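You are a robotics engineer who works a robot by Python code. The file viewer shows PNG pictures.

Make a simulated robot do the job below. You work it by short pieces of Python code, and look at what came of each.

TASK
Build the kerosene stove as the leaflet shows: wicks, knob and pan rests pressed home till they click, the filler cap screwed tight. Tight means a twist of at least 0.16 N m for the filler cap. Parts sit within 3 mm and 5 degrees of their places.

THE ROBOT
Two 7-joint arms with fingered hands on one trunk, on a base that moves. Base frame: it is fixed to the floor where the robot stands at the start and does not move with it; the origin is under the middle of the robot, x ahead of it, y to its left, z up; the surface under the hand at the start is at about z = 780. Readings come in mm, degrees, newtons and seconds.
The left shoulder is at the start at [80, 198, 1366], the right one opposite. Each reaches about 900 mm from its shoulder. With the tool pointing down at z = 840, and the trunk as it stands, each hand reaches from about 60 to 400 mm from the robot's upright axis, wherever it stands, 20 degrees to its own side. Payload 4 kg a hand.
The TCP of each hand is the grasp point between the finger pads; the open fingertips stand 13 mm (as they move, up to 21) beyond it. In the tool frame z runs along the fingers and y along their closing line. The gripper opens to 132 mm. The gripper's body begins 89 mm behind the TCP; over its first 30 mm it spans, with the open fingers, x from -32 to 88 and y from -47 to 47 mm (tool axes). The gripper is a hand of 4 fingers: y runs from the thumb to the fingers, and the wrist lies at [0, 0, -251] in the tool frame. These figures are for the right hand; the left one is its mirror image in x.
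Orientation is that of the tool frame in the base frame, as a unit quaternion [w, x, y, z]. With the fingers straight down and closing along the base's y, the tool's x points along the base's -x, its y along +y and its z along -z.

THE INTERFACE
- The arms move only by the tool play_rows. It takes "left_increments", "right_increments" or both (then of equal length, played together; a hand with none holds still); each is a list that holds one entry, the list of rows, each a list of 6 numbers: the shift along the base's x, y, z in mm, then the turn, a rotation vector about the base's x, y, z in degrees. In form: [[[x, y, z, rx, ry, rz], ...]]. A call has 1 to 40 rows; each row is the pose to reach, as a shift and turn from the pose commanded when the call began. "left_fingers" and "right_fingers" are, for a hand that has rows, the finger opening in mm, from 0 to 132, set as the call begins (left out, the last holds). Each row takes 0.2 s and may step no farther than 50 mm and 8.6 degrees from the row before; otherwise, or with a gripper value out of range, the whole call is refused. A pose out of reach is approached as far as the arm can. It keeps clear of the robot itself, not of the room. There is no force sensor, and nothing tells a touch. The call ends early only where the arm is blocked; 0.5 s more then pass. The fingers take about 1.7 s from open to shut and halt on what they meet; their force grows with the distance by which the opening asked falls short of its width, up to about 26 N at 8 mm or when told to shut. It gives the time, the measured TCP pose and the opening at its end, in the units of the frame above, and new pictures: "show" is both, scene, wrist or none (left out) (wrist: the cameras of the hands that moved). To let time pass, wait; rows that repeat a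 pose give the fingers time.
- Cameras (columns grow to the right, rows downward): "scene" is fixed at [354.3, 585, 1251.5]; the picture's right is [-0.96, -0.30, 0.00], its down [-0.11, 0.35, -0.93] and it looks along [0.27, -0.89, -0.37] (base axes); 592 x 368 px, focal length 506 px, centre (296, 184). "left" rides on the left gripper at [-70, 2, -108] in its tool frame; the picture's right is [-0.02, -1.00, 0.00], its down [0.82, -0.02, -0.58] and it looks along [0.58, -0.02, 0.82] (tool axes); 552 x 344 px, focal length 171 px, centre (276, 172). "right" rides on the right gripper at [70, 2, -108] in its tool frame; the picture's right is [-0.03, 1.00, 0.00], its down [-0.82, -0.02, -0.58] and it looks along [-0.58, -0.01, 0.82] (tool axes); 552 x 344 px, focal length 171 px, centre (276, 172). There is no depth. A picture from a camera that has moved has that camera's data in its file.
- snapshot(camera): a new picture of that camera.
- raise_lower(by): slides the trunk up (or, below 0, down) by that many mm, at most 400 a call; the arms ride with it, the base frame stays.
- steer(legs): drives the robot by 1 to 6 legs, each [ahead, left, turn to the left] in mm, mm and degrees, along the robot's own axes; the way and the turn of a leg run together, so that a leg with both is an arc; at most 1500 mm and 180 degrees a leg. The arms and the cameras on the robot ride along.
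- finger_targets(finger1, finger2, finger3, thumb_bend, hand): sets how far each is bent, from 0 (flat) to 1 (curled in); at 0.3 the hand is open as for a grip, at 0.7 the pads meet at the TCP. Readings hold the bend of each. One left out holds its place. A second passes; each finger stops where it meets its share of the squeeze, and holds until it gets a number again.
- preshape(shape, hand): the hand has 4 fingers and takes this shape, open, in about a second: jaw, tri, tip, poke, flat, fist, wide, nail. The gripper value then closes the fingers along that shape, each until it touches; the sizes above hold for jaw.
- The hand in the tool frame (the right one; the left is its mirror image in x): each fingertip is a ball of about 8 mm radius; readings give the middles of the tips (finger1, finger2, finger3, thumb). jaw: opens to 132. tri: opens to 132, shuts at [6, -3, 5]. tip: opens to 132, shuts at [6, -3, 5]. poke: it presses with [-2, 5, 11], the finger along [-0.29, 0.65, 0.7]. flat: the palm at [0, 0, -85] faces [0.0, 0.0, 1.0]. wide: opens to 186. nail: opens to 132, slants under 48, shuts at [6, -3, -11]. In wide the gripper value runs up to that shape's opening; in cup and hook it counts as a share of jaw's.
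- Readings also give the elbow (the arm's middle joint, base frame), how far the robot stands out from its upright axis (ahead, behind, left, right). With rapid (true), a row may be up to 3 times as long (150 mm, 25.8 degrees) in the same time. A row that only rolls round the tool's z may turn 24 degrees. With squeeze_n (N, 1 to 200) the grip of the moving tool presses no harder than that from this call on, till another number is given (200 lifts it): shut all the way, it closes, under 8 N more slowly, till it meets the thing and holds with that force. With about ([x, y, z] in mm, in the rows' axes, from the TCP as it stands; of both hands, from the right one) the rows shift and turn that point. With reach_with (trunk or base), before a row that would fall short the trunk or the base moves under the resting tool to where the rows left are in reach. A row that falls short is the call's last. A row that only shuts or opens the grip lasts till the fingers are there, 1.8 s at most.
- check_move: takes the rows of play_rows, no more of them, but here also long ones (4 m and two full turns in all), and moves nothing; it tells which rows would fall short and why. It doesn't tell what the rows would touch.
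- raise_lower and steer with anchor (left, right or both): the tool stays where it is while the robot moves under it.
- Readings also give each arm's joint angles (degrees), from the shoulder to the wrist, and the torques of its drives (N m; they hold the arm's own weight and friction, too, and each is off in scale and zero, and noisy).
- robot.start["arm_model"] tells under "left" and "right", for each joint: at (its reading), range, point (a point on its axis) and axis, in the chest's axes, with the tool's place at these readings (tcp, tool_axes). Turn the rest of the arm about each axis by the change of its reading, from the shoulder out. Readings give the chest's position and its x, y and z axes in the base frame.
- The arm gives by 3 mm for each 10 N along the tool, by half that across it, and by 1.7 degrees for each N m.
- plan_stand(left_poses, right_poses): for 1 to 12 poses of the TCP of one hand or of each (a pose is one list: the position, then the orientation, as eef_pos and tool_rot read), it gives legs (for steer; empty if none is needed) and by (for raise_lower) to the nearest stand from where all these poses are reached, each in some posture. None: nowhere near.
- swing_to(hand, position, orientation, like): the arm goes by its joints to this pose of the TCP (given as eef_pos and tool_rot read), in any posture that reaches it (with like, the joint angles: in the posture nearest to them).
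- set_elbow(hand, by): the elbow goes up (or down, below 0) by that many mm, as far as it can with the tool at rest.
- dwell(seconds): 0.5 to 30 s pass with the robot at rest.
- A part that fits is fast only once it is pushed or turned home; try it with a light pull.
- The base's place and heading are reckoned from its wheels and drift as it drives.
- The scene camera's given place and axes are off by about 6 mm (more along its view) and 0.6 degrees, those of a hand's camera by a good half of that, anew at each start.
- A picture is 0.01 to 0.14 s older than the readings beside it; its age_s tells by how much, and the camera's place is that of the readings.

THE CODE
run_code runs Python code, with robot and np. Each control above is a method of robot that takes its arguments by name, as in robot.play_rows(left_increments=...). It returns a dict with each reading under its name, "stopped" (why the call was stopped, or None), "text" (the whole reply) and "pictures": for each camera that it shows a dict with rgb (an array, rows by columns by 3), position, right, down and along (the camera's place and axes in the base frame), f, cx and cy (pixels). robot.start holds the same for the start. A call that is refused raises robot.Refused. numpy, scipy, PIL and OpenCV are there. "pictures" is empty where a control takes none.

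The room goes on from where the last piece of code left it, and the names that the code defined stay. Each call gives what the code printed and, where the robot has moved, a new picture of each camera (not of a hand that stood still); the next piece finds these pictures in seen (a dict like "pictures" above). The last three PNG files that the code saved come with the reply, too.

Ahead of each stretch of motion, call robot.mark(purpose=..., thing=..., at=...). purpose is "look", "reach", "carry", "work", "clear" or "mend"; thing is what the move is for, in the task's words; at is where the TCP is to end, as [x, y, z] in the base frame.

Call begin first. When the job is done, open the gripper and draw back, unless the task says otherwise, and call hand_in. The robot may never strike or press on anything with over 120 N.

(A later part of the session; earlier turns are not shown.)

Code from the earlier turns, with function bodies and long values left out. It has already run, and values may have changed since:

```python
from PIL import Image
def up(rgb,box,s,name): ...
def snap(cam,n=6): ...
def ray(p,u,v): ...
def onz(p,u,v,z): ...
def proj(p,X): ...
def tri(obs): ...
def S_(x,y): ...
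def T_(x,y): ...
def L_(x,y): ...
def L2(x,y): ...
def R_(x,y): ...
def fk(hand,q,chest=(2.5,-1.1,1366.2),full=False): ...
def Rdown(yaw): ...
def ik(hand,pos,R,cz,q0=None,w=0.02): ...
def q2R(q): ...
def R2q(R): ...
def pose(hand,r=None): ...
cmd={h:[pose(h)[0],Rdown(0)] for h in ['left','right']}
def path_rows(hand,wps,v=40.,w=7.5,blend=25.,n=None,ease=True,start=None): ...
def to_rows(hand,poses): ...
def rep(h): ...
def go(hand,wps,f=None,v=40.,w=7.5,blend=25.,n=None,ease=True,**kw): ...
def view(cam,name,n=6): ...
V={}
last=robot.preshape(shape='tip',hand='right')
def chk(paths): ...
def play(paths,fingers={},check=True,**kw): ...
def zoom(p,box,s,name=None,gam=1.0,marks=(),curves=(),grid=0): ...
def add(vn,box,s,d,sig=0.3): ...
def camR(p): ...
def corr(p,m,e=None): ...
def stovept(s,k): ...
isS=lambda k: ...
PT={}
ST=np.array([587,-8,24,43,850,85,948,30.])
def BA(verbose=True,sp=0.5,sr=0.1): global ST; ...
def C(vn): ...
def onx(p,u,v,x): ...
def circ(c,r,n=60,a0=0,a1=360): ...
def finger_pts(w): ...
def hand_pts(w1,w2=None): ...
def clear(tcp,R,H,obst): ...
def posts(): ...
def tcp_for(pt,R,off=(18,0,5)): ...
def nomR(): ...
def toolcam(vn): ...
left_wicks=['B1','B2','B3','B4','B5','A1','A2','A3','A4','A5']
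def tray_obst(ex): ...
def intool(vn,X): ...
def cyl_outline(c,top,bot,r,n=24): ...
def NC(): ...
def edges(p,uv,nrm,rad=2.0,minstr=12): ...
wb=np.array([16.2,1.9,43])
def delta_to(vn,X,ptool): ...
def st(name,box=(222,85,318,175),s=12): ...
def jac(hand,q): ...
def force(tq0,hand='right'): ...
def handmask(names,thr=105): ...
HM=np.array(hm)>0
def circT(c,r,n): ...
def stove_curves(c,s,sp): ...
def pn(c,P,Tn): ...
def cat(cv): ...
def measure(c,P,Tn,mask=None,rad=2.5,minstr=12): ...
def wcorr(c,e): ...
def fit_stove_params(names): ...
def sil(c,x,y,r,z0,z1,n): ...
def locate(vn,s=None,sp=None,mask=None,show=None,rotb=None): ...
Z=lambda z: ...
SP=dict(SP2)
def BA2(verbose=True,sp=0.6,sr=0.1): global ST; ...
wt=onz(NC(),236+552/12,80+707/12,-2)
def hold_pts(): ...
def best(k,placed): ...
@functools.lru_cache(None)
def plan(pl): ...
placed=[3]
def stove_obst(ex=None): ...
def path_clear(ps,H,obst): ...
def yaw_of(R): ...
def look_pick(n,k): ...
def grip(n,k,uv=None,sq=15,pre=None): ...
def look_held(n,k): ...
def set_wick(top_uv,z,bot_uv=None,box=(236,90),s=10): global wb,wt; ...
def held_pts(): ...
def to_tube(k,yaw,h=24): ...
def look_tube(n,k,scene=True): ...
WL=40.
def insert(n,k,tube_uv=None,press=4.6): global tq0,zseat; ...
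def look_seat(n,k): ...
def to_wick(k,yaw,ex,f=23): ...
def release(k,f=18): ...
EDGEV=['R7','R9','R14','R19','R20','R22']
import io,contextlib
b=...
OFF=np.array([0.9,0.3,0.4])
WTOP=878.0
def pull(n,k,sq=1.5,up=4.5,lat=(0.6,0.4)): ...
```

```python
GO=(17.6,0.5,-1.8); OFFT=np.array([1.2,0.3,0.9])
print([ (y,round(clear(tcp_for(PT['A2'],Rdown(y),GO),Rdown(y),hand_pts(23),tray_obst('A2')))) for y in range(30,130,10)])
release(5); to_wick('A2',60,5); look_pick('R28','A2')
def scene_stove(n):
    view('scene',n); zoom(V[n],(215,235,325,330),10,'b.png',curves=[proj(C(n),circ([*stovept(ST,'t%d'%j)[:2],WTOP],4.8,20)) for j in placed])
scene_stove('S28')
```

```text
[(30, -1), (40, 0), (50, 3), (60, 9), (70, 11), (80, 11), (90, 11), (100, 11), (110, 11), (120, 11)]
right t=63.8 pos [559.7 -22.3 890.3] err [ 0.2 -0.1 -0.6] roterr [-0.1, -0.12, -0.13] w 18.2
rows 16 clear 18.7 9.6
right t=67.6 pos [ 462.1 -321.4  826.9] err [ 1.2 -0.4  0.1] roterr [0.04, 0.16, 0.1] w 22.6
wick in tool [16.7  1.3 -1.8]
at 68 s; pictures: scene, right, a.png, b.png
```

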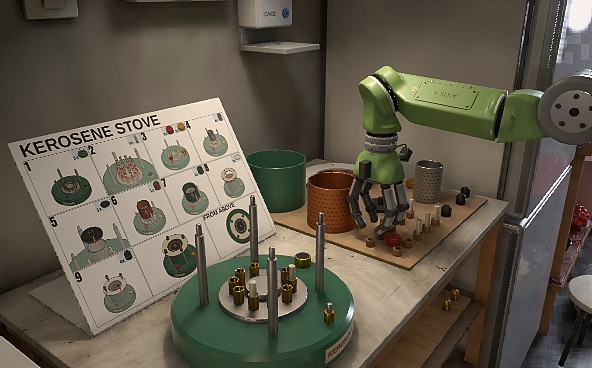

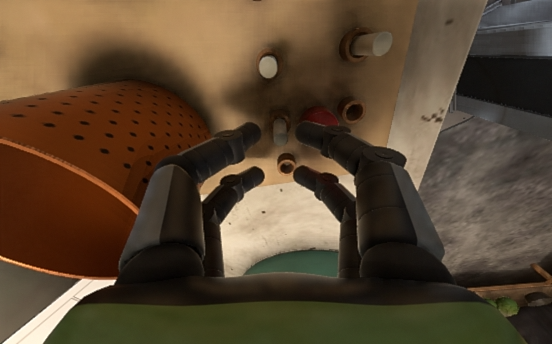

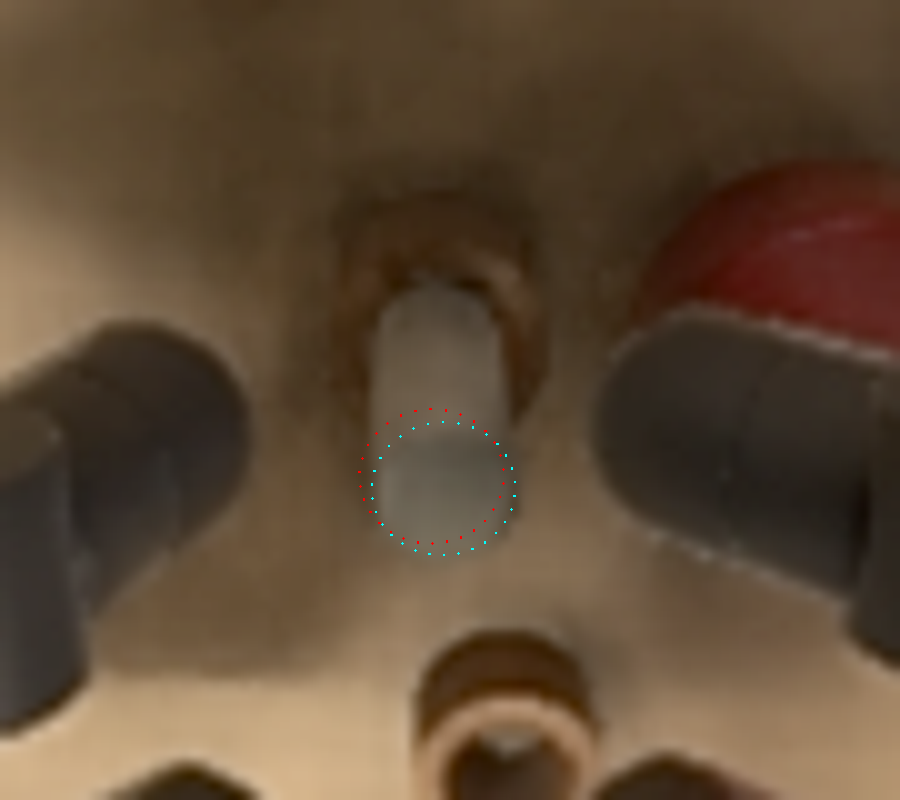

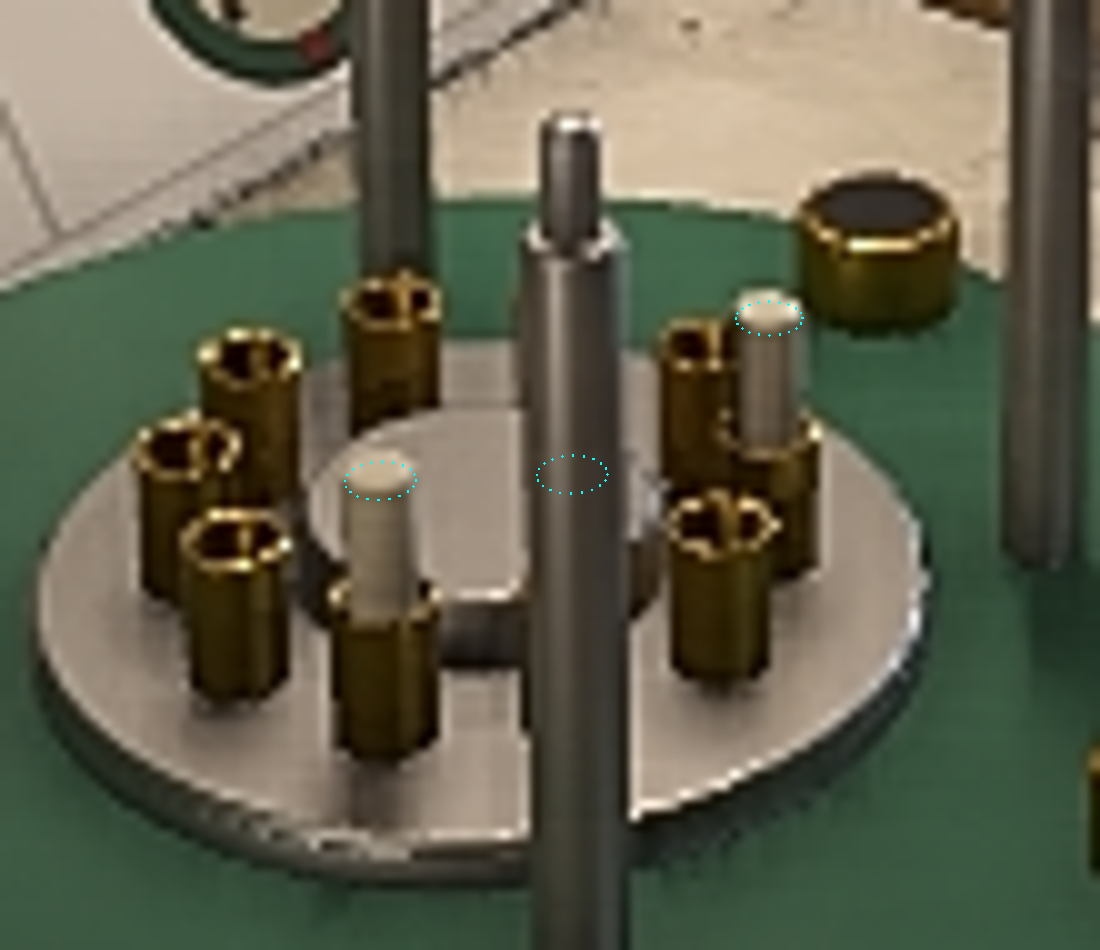

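```python
grip('R28','A2',(446,497)); look_held('R29','A2')
```

```text
shift [-0.1  1.7  0. ]
right t=69.4 pos [ 461.7 -319.5  828.7] err [ 0.9 -0.2  1.9] roterr [-0.02, 0.26, 0.26] w 2.1
[[18.2, 11.1, 5.0], [-17.8, 5.4, 4.1], [-18.4, -4.8, 3.9], [19.0, -9.5, 4.5]]
wick in tool (old place) [17.5 -0.9 -0.9]
at 69 s; pictures: scene, right, a.png
```

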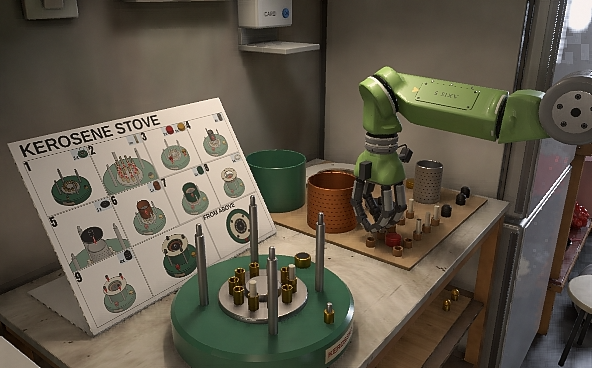

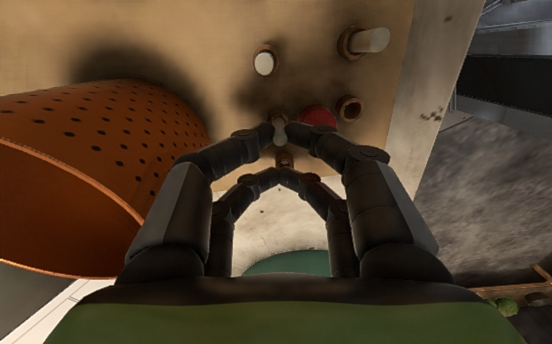

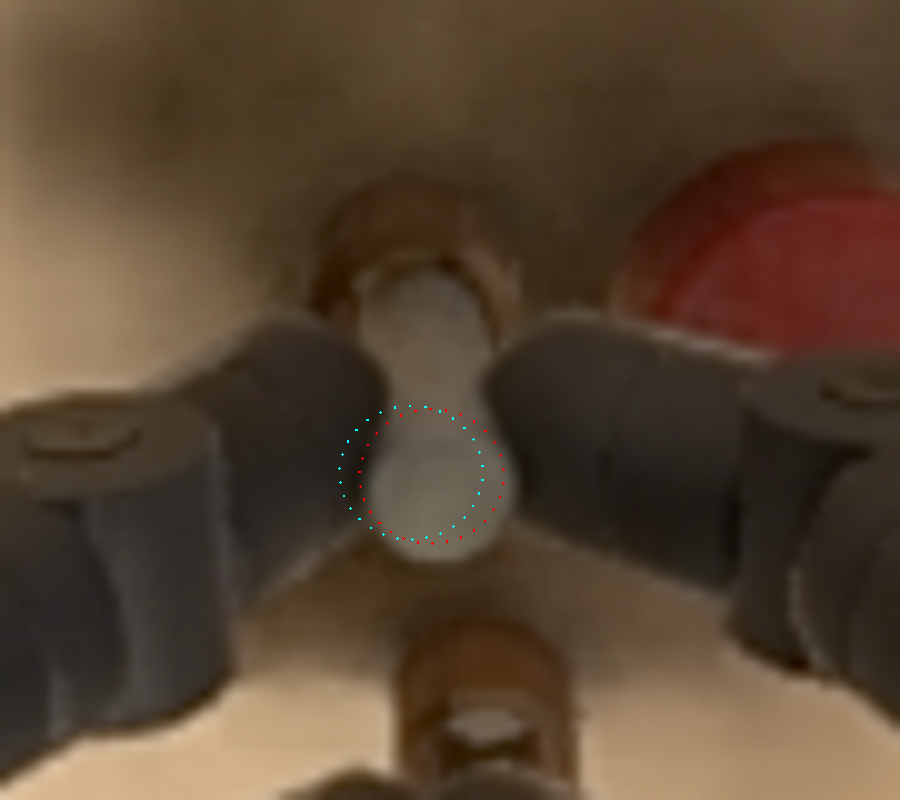

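```python
def to_tube(k,yaw,h=24,pre=(0,0)):
    R0=cmd['right'][1]; p0=cmd['right'][0]+R0@np.array([pre[0],pre[1],0]); R=Rdown(yaw); t=stovept(ST,'t%d'%k)
    hov=t+[0,0,h]-R@wb-OFF; y0=yaw_of(R0); y0=y0+360 if y0<-120 else y0
    Ry=lambda u:Rdown(y0+(yaw-y0)*u)
    first=[(p0+[0,0,z],R0) for z in (((0,) if np.hypot(*pre)>0.5 else ())+(3,11,26))]
    a=p0+[4,10,80]; b=np.array([505,-150,1000.]); c=np.array([hov[0]-5,hov[1]-12,1010.])
    ps=first+path_rows('right',[(p0+[0,0,50],R0),(a,Ry(.05)),(b,Ry(.55)),(c,R),([hov[0],hov[1],975],R),(hov,R)],v=40,w=7.6,blend=20,start=first[-1])
    a,b=path_clear(ps,held_pts(),stove_obst()),path_clear(ps[4:],held_pts(),tray_obst(None))
    print('rows',len(ps),'clear',a,b); assert a>3 and b>0
    robot.mark(purpose='carry',thing='wick',at=(hov-[0,0,h]).tolist())
    play({'right':ps})
set_wick((441,492),-1.8); wb[1]-=0.5
left_wicks.remove('A2'); OFF=np.array([0.4,0.,0.])
to_tube(7,85,pre=(0,-1.6)); look_tube('R30',7)
```

```text
wt [16.6  1.1 -1.8] wb [16.6  1.1 38.2]
rows 18 clear 11.5 10.6
right t=74.2 pos [586.  -37.3 922.1] err [0.9 0.2 0.5] roterr [-0.23, 0.25, 0.06] w 2.1
R30 e [ 0.7  -0.21  0.28 -0.07  0.1  -0.02] n 131 med 0.11 tool [585.28 -37.86 922.09] tool-cmd [ 0.23 -0.33  0.46]
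tube in tool [16.1  0.1 62.7] wb [16.6  0.6 38.2] wt [16.6  1.1 -1.8]
at 74 s; pictures: scene, right, a.png, b.png
```

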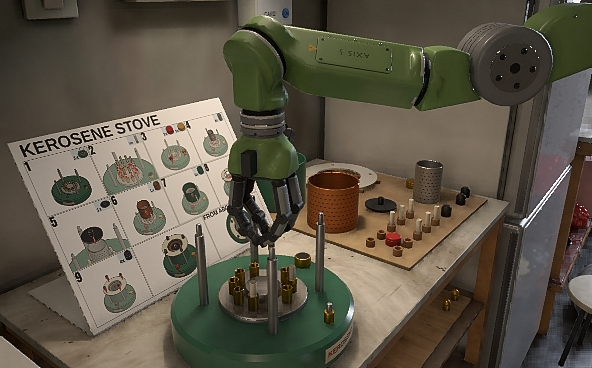

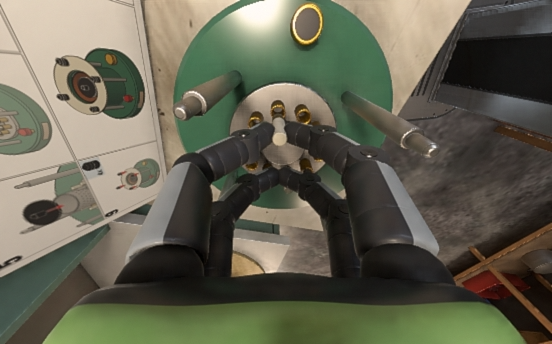

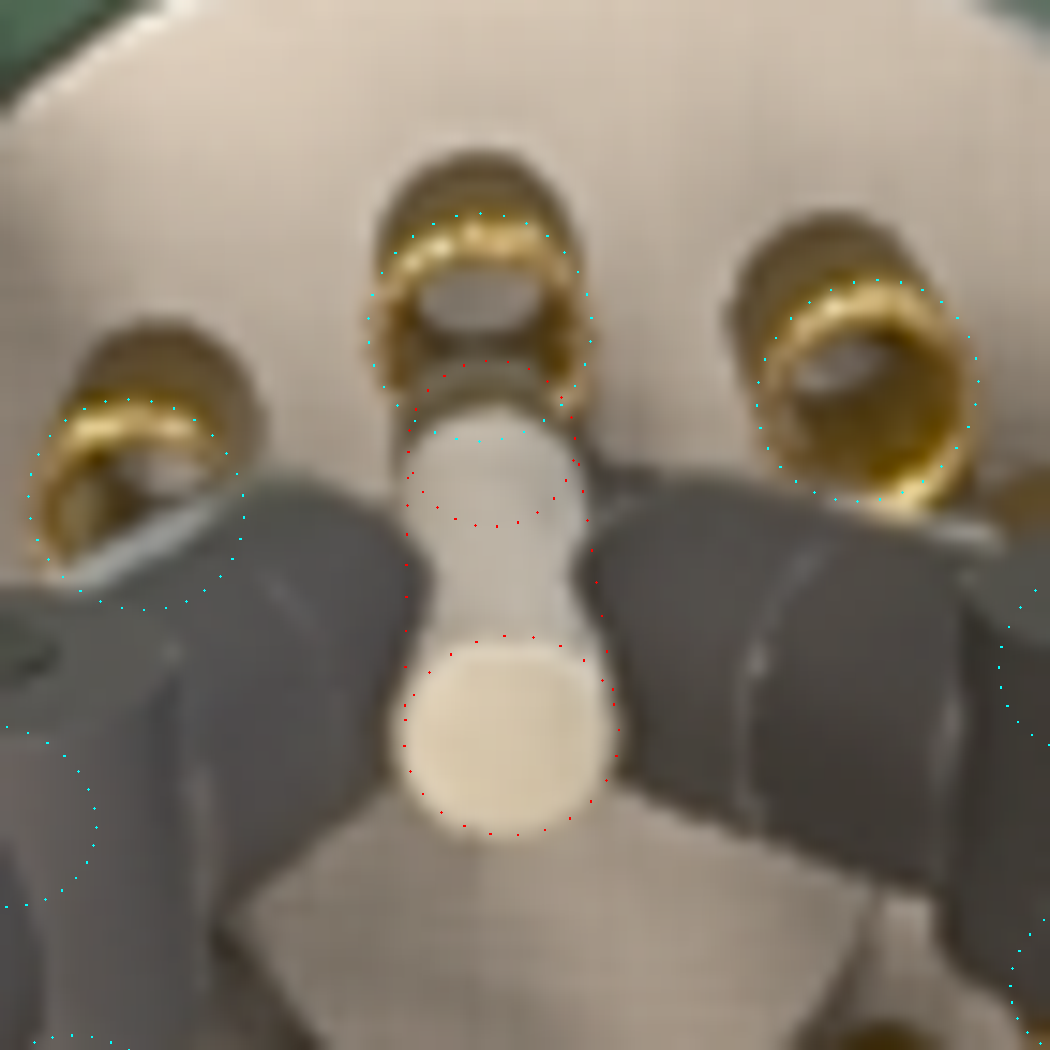

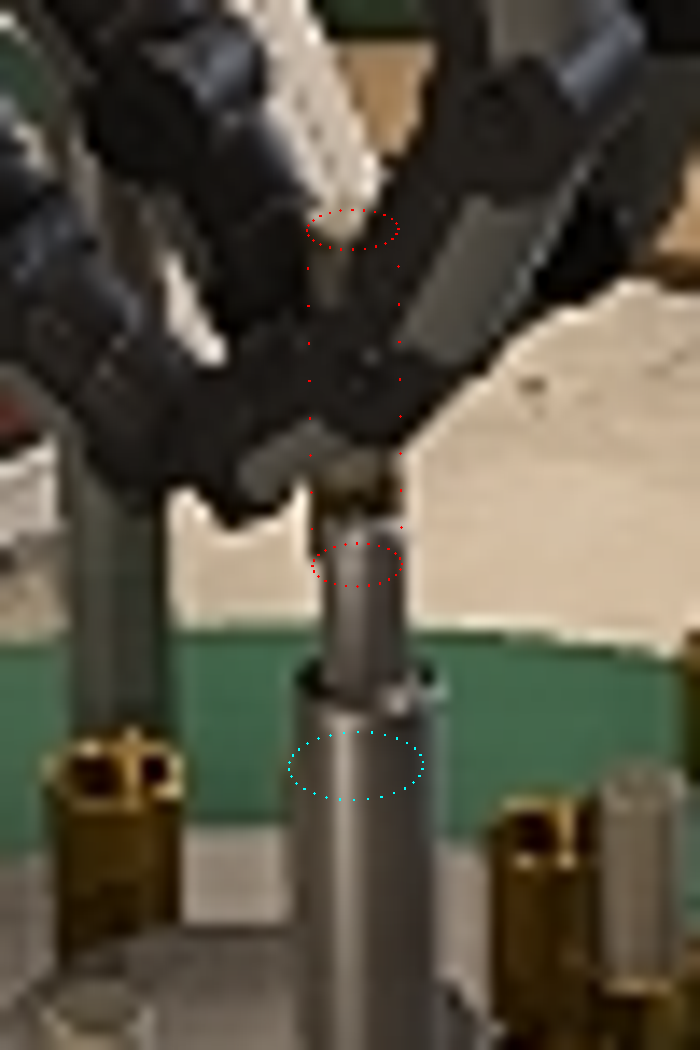

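```python
set_wick((504,736),-1.8,(487,428),(246,90),15)
insert('R30',7,(480,332),press=6.8); look_seat('R31',7)
```

```text
wt [16.7  0.8 -1.8] wb [17.6  0.4 38.2]
pick-model [-0.   0.1  0. ]
shift [  0.2   1.5 -24.5] [  0.3   0.5 -45.9]
right t=76.7 pos [586.  -36.1 873.8] err [0.7 0.9 4.9] roterr [-0.25, -0.23, -0.03] w 2.1
R31 e [-0.72 -0.5  -1.52  0.01  0.04  0.05] n 112 med 0.12 tool [585.75 -36.24 875.56] tool-cmd [0.42 0.75 6.67]
force (array([-1.7, -1.4,  9.8]), 8.061794992348856) wick top if unslipped [583.5 -52.8 877.4] tube [583.4 -54.  859.4] [[18.2, 11.1, 5.0], [-17.8, 5.4, 4.1], [-18.4, -4.8, 3.9], [19.0, -9.5, 4.5]]
at 77 s; pictures: scene, right, a.png
```

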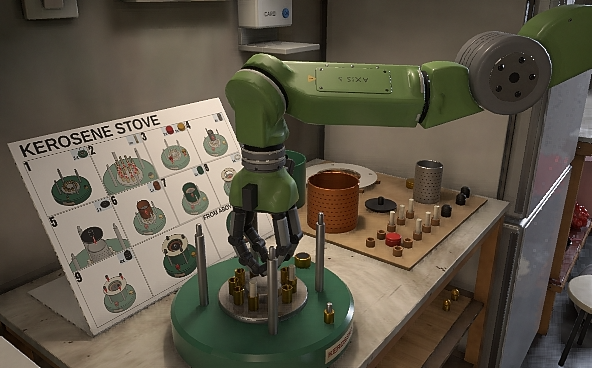

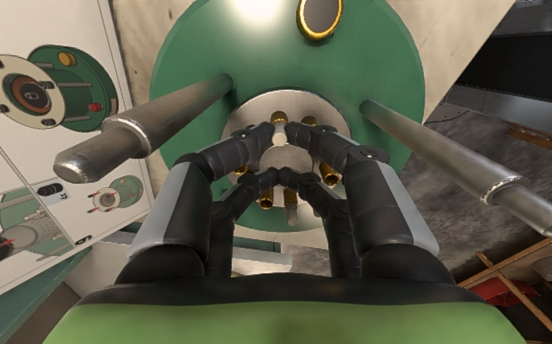

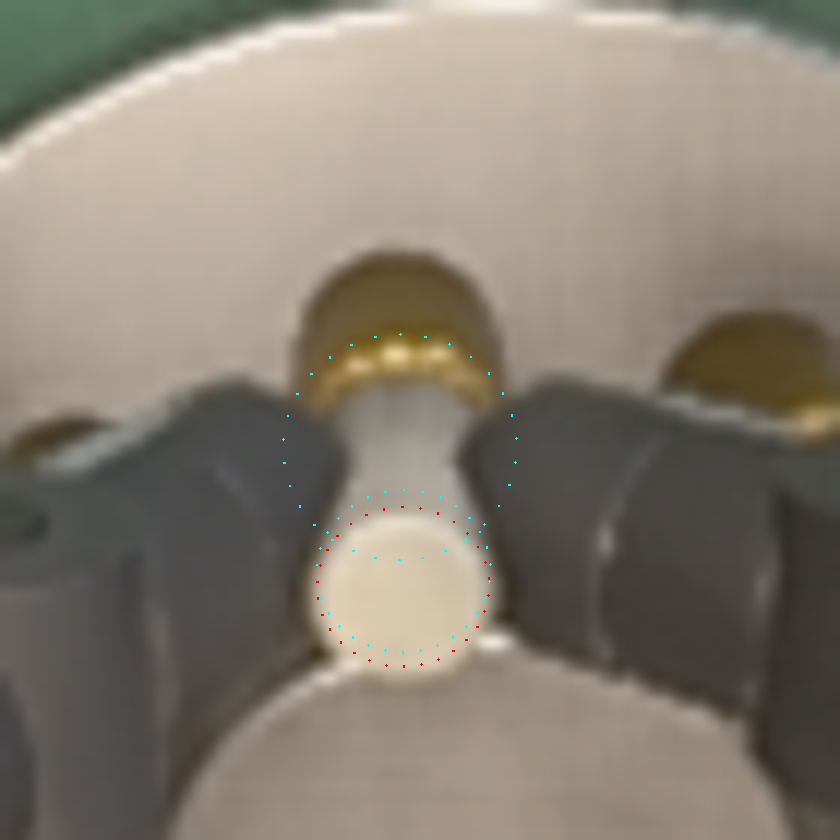

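```python
pull('R32',7)
```

```text
right t=78.3 pos [585.9 -36.9 879.8] err [-0.  -0.3  0.4] roterr [-0.16, 0.01, 0.06] w 0.7
R32 e [-0.88  0.03 -0.66 -0.03  0.05  0.03] n 114 med 0.18 tool [585.77 -36.58 879.03] tool-cmd [-0.16  0.02 -0.37]
force (array([-1.3,  1. , -1.7]), -2.6929920006240984) wick top if unslipped [583.6 -53.1 880.8] tube [583.4 -54.  859.4] [[17.5, 12.6, 5.8], [-18.2, 6.6, 5.0], [-18.6, -6.8, 5.6], [19.6, -9.5, 6.1]]
at 78 s; pictures: scene, right, a.png
```

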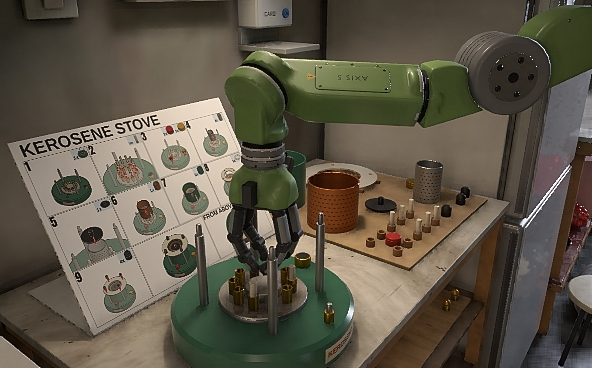

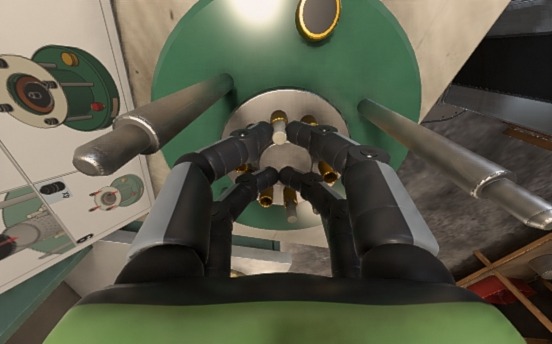

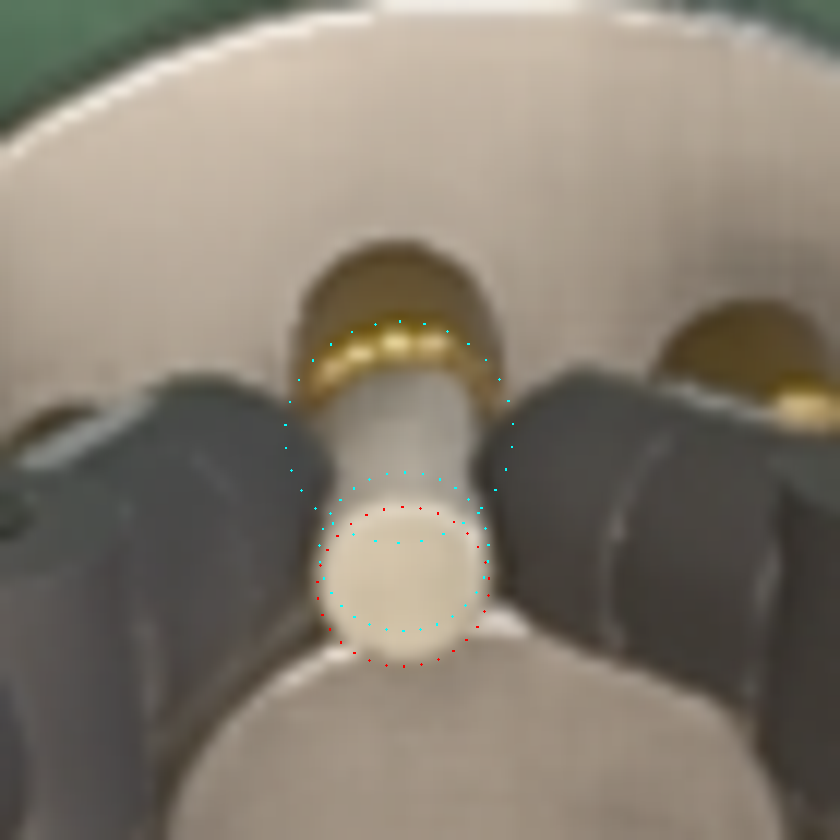

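```python
GO=(17.2,0.5,-1.8)
release(7); to_wick('B3',95,7); look_pick('R33','B3')
```

```text
right t=80.4 pos [586.2 -37.  891. ] err [ 0.3 -0.4  1.6] roterr [-0.08, -0.08, 0.06] w 16.3
rows 17 clear 9.3 14.1
right t=84.8 pos [ 381.8 -335.6  826.3] err [0.4 1.6 0.1] roterr [-0.08, -0.08, 0.11] w 21.4
wick in tool [18.5  0.7 -1.8]
at 85 s; pictures: scene, right, a.png
```

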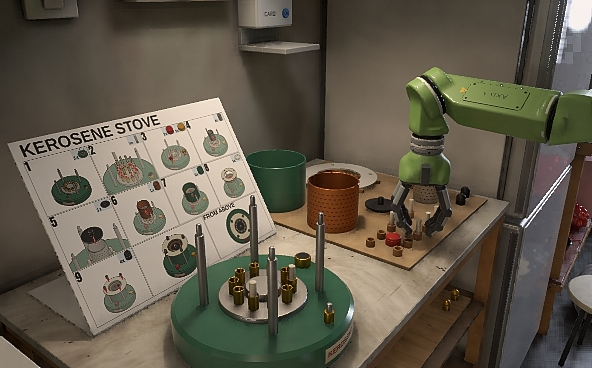

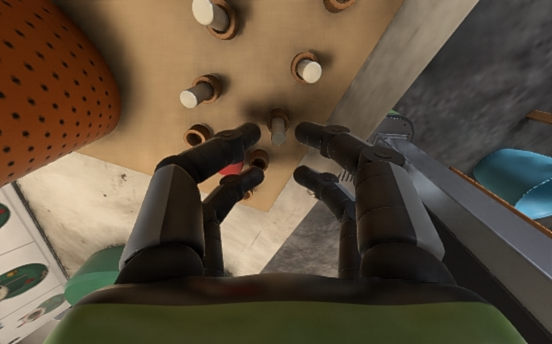

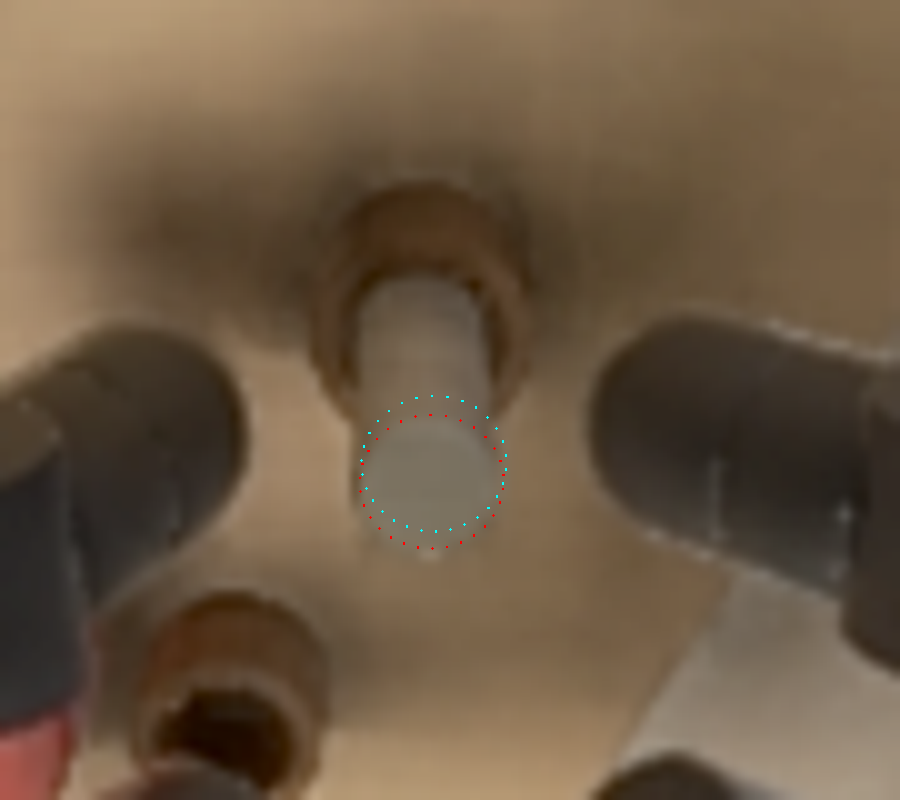

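```python
def pick_carry(n,k,uv,tube,yaw,n2):
    global wt,wb
    w=onz(NC(),236+uv[0]/10,90+uv[1]/10,-1.8); d=w-np.array(GO); d[2]=0; print('wick',w)
    if np.linalg.norm(d)<0.9: d[:]=0
    R=cmd['right'][1]; p=cmd['right'][0]+R@d
    play({'right':[(p,R)]*4},{'right':0},squeeze_n=15)
    tp=np.array(last['right_fingertips']); print(tp)
    assert 17<tp[0,1]-tp[3,1]<24
    y=(tp[0,1]+tp[3,1])/2-0.25; yh=w[1]-d[1]
    look_held(n+'h',k); Image.open('a.png').save('c.png')
    wt=np.array([w[0]-d[0],y,-1.8]); wb=wt+[0.4,0,WL]
    left_wicks.remove(k)
    to_tube(tube,yaw,pre=(0,np.clip(yh-y,-3,3))); look_tube(n2,tube)
pick_carry('R33','B3',(426,486),4,105,'R34')
```

```text
wick [17.   0.1 -1.8]
right t=86.2 pos [ 381.8 -335.7  826.3] err [0.4 1.5 0.1] roterr [-0.08, -0.08, 0.11] w 0.9
[[ 18.   10.4   6.1]
 [-17.8   4.9   3.8]
 [-17.5  -4.6   3.9]
 [ 18.8  -8.4   4.7]]
wick in tool (old place) [18.4  0.8 -1.8]
rows 19 clear 9.7 24.1
right t=91.1 pos [537.4  15.7 921.2] err [ 0.8 -0.6 -0.4] roterr [0.3, 0.2, -0.21] w 1.6
R34 e [-0.64  0.93 -0.08 -0.24 -0.01  0.05] n 134 med 0.13 tool [538.2   15.02 922.04] tool-cmd [ 1.6  -1.23  0.41]
tube in tool [16.2  1.2 62.5] wb [17.4  0.8 38.2] wt [17.   0.8 -1.8]
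at 91 s; pictures: scene, right, c.png, a.png, b.png
```

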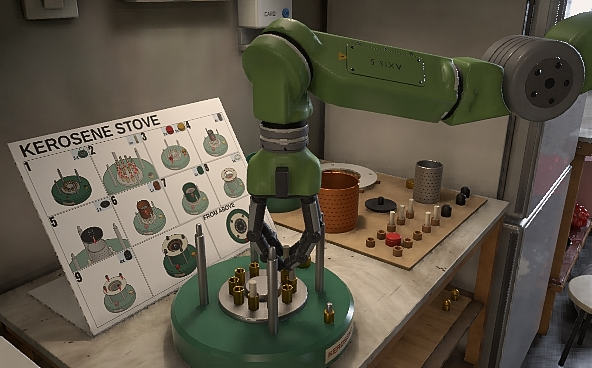

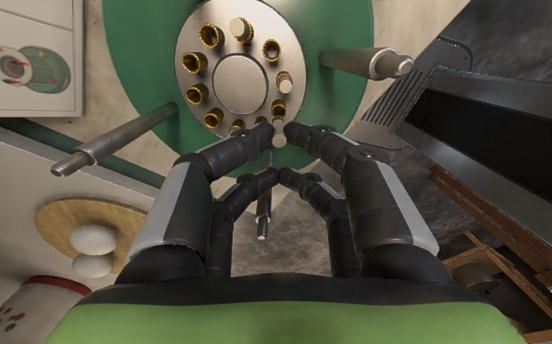

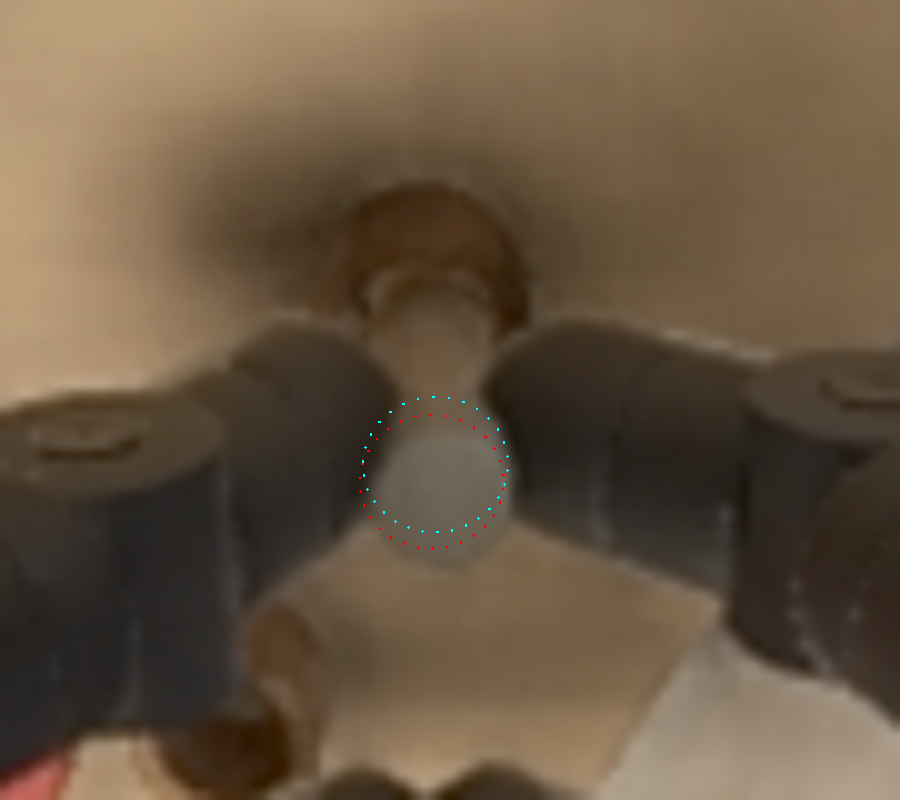

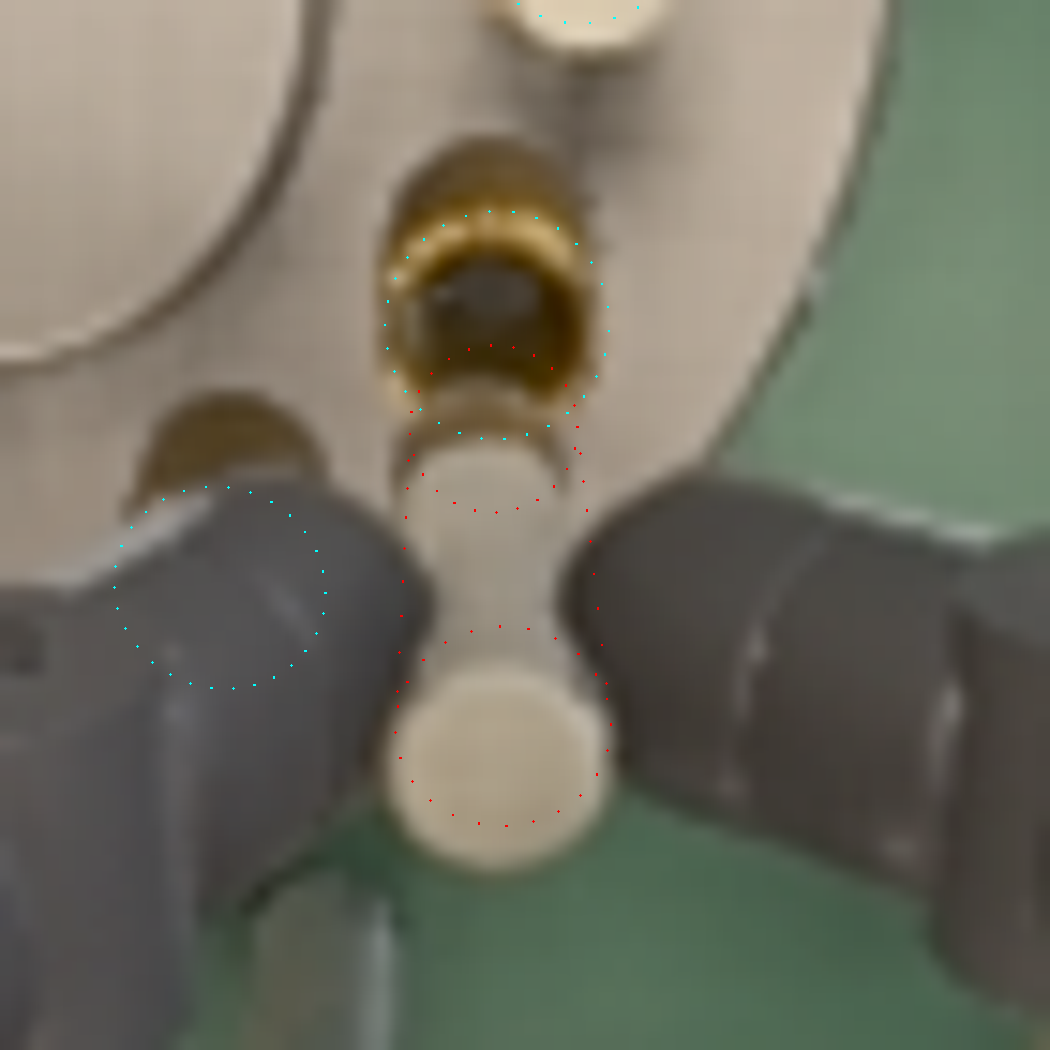

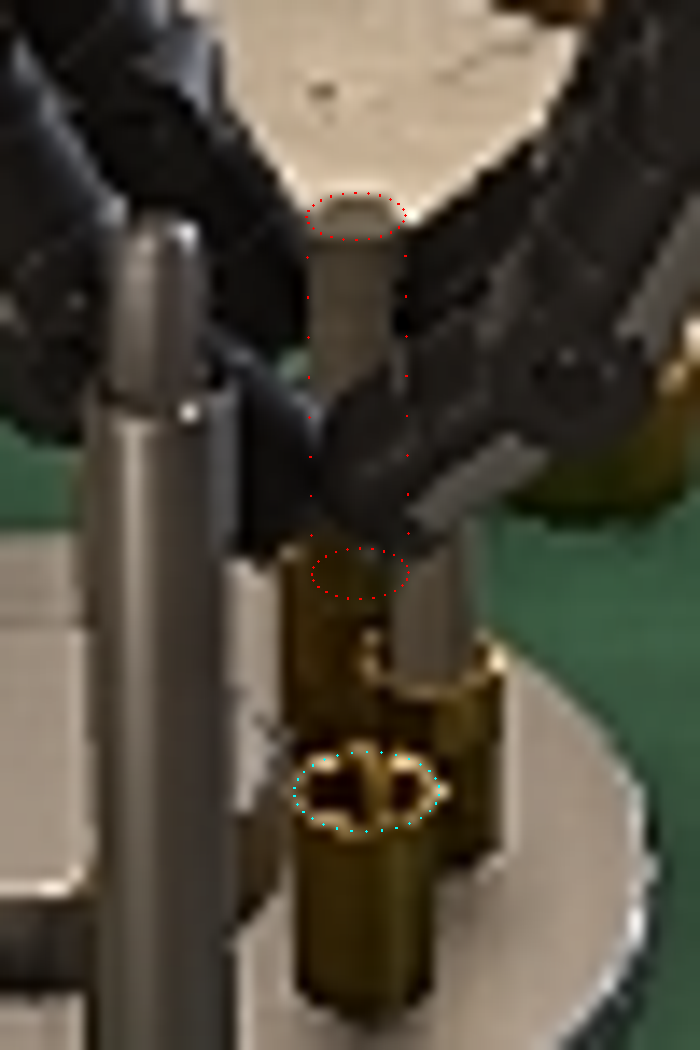

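```python
set_wick((499,771),-1.8,(481,464),(246,90),15); wt[0]-=0.2; wb[0]-=0.2
insert('R34',4,(492,323),press=6.8); look_seat('R35',4)
```

```text
wt [15.   0.5 -1.8] wb [15.5 -0.  38.2]
pick-model [ 0.4 -0.2  0. ]
shift [ -0.7  -1.4 -24.3] [ -0.3  -1.6 -45.8]
right t=93.8 pos [538.3  15.2 874.2] err [2.  0.6 5.1] roterr [0.16, 0.02, -0.3] w 1.0
R35 e [ 0.06  0.45  0.53 -0.25  0.17  0.25] n 120 med 0.19 tool [538.57  14.26 875.48] tool-cmd [ 2.26 -0.38  6.42]
force (array([-2.1, -1.6,  9.7]), 7.82512232139558) wick top if unslipped [541.9  -0.2 877.3] tube [540.8  -0.8 859.4] [[18.3, 11.3, 5.3], [-18.9, 4.5, 4.1], [-17.7, -4.6, 3.5], [18.3, -8.2, 4.9]]
at 94 s; pictures: scene, right, a.png
```

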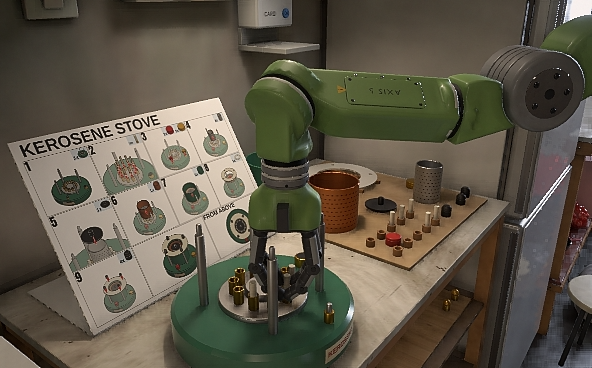

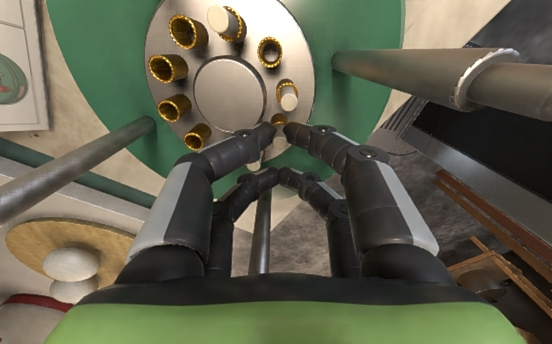

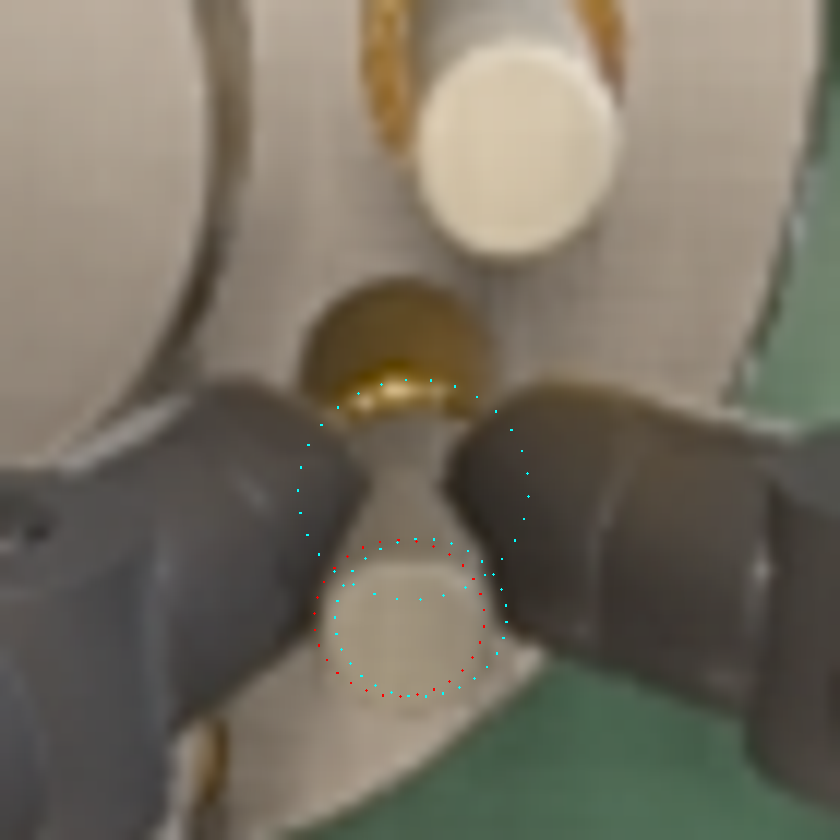

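```python
pull('R36',4,lat=(0.2,0.3))
```

```text
right t=95.5 pos [536.5  14.7 877.5] err [-0.  -0.2 -2.1] roterr [-0.09, 0.07, 0.11] w 0.0
R36 e [ 1.05  0.44  0.63 -0.28  0.19  0.05] n 124 med 0.19 tool [537.66  14.24 878.49] tool-cmd [ 1.15 -0.7  -1.07]
force (array([ 0.7, -0.7, -2.7]), -2.2834245371455117) wick top if unslipped [541.1  -0.1 880.3] tube [540.8  -0.8 859.4] [[18.3, 11.1, 6.0], [-18.1, 6.3, 5.3], [-17.3, -6.9, 4.4], [18.9, -10.3, 6.4]]
at 96 s; pictures: scene, right, a.png
```

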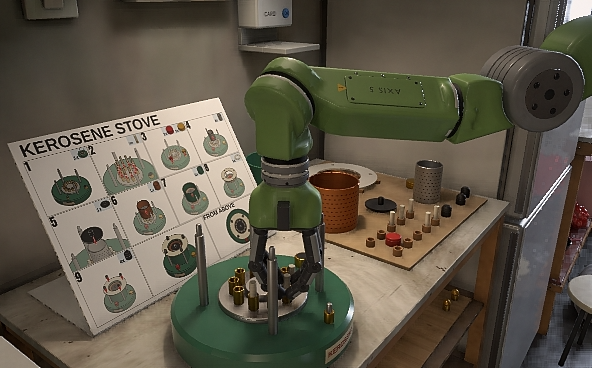

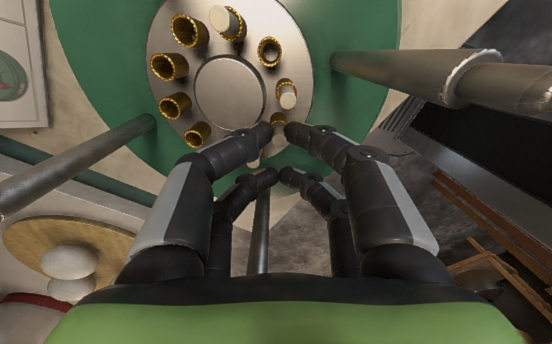

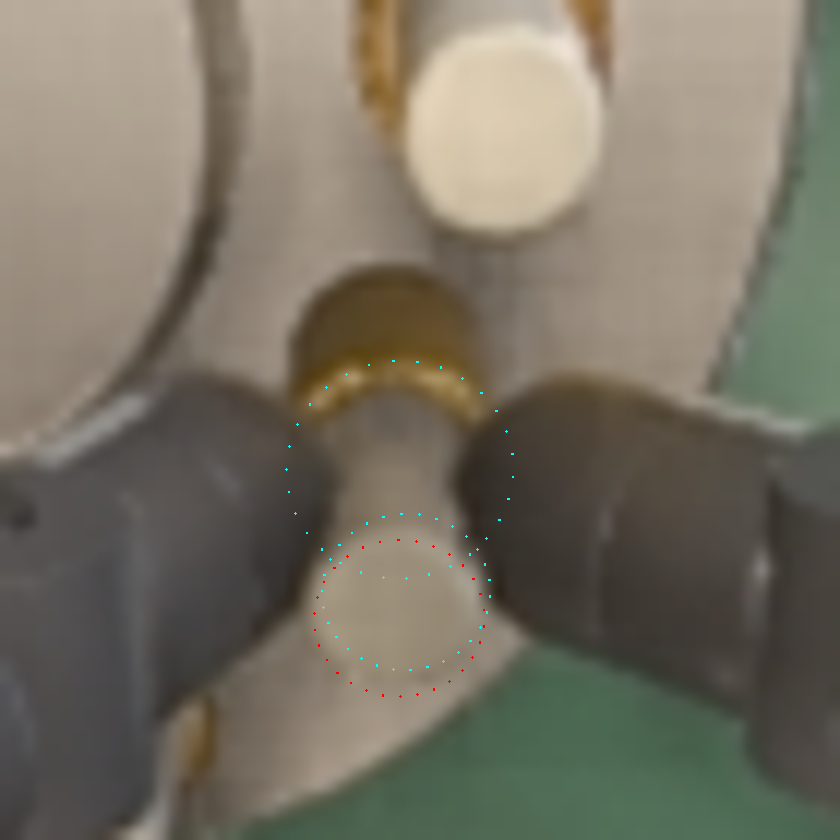

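```python
GO=(18.0,0.5,-1.8); OFFT=np.array([0.8,0.3,0.9])
print([ (y,round(clear(tcp_for(PT['A3'],Rdown(y),GO),Rdown(y),hand_pts(23),tray_obst('A3')))) for y in range(90,190,10)])
release(4); to_wick('A3',130,4); look_pick('R37','A3'); scene_stove('S37')
```

```text
[(90, 13), (100, 17), (110, 13), (120, 12), (130, 9), (140, 6), (150, 3), (160, 3), (170, 4), (180, 7)]
right t=97.5 pos [537.   14.  889.2] err [ 0.5 -0.9 -0.4] roterr [0.0, 0.0, 0.11] w 17.7
rows 18 clear 8.1 8.9
right t=102.0 pos [ 425.9 -360.9  825.1] err [ 0.2  0.3 -1.5] roterr [-0.1, 0.05, -0.05] w 21.8
wick in tool [18.3  0.4 -2. ]
at 102 s; pictures: scene, right, a.png, b.png
```

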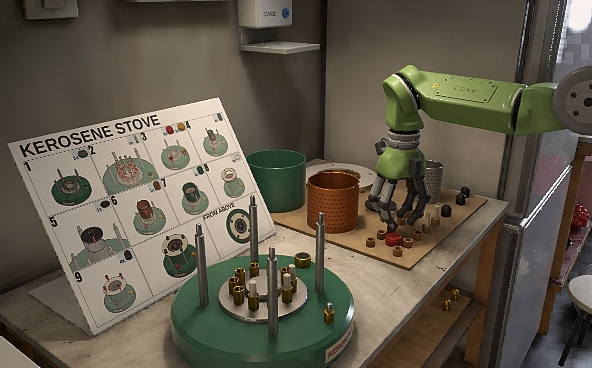

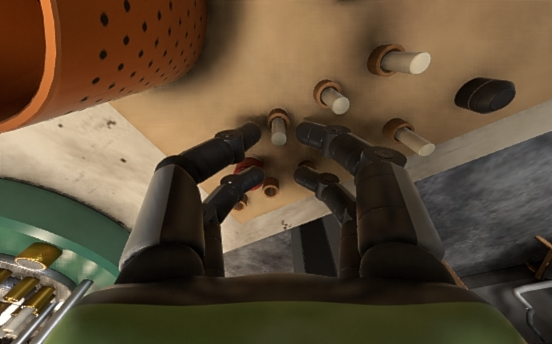

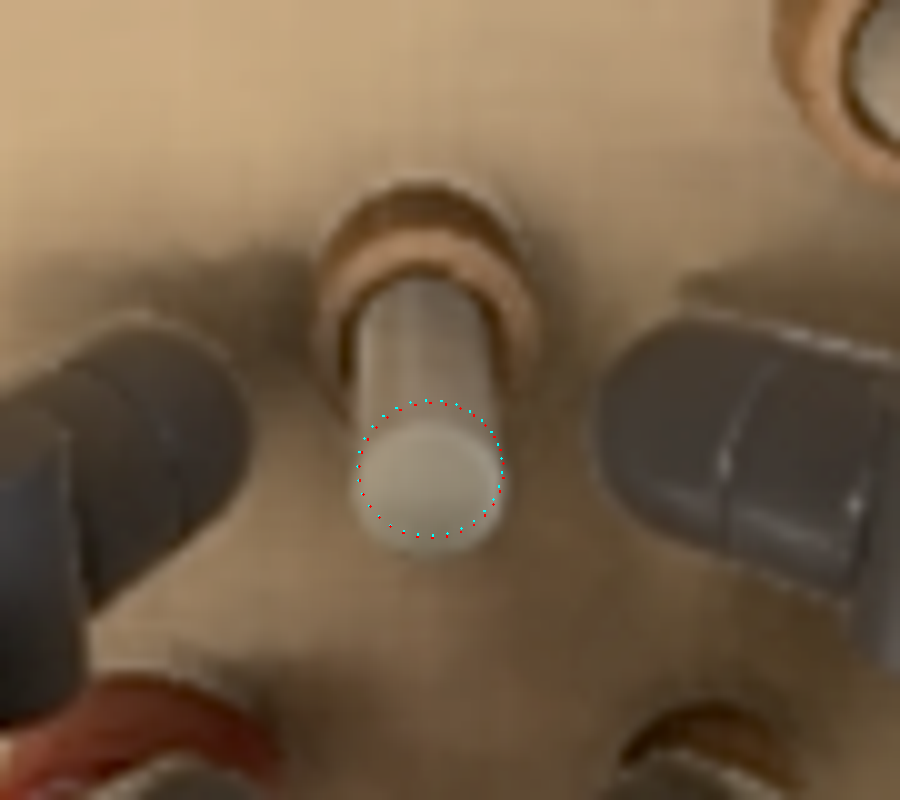

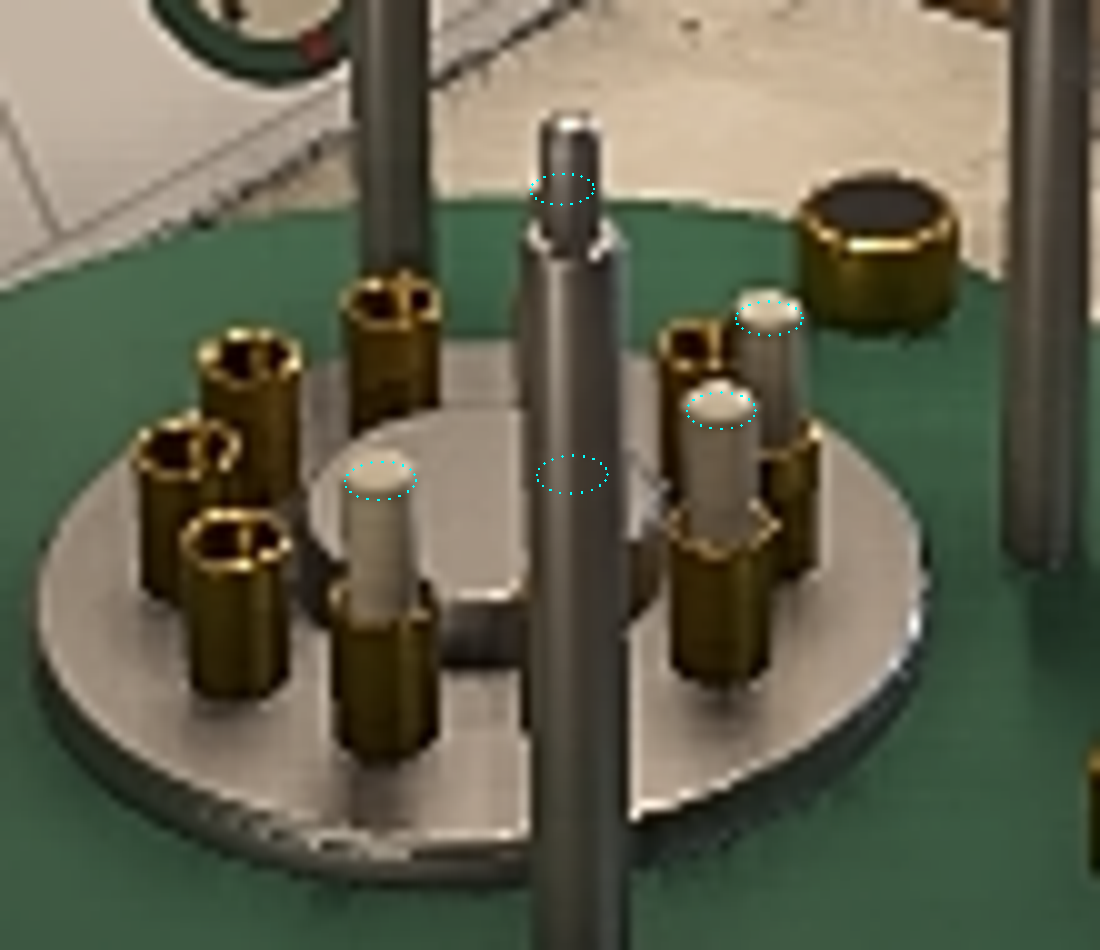

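```python
pick_carry('R37','A3',(430,489),0,175,'R38')
```

```text
wick [16.8  0.4 -1.8]
right t=103.3 pos [ 425.9 -359.9  827.1] err [0.9 0.3 0.5] roterr [-0.1, 0.05, -0.05] w 3.2
[[ 17.6  13.4   5.7]
 [-18.1   7.2   6.2]
 [-18.4  -6.    5.8]
 [ 19.2 -10.5   5.5]]
wick in tool (old place) [20.2  0.1 -2.4]
rows 20 clear 15.7 16.0
right t=108.5 pos [601.9   6.7 921.9] err [-0.3  0.9  0.3] roterr [-0.22, 0.24, -0.04] w 2.3
R38 e [-0.4   1.16 -0.75 -0.11 -0.13  0.04] n 138 med 0.1 tool [601.85   6.48 922.03] tool-cmd [-0.35  0.69  0.4 ]
tube in tool [19.5  1.4 62.5] wb [18.4  1.2 38.2] wt [18.   1.2 -1.8]
at 109 s; pictures: scene, right, c.png, a.png, b.png
```

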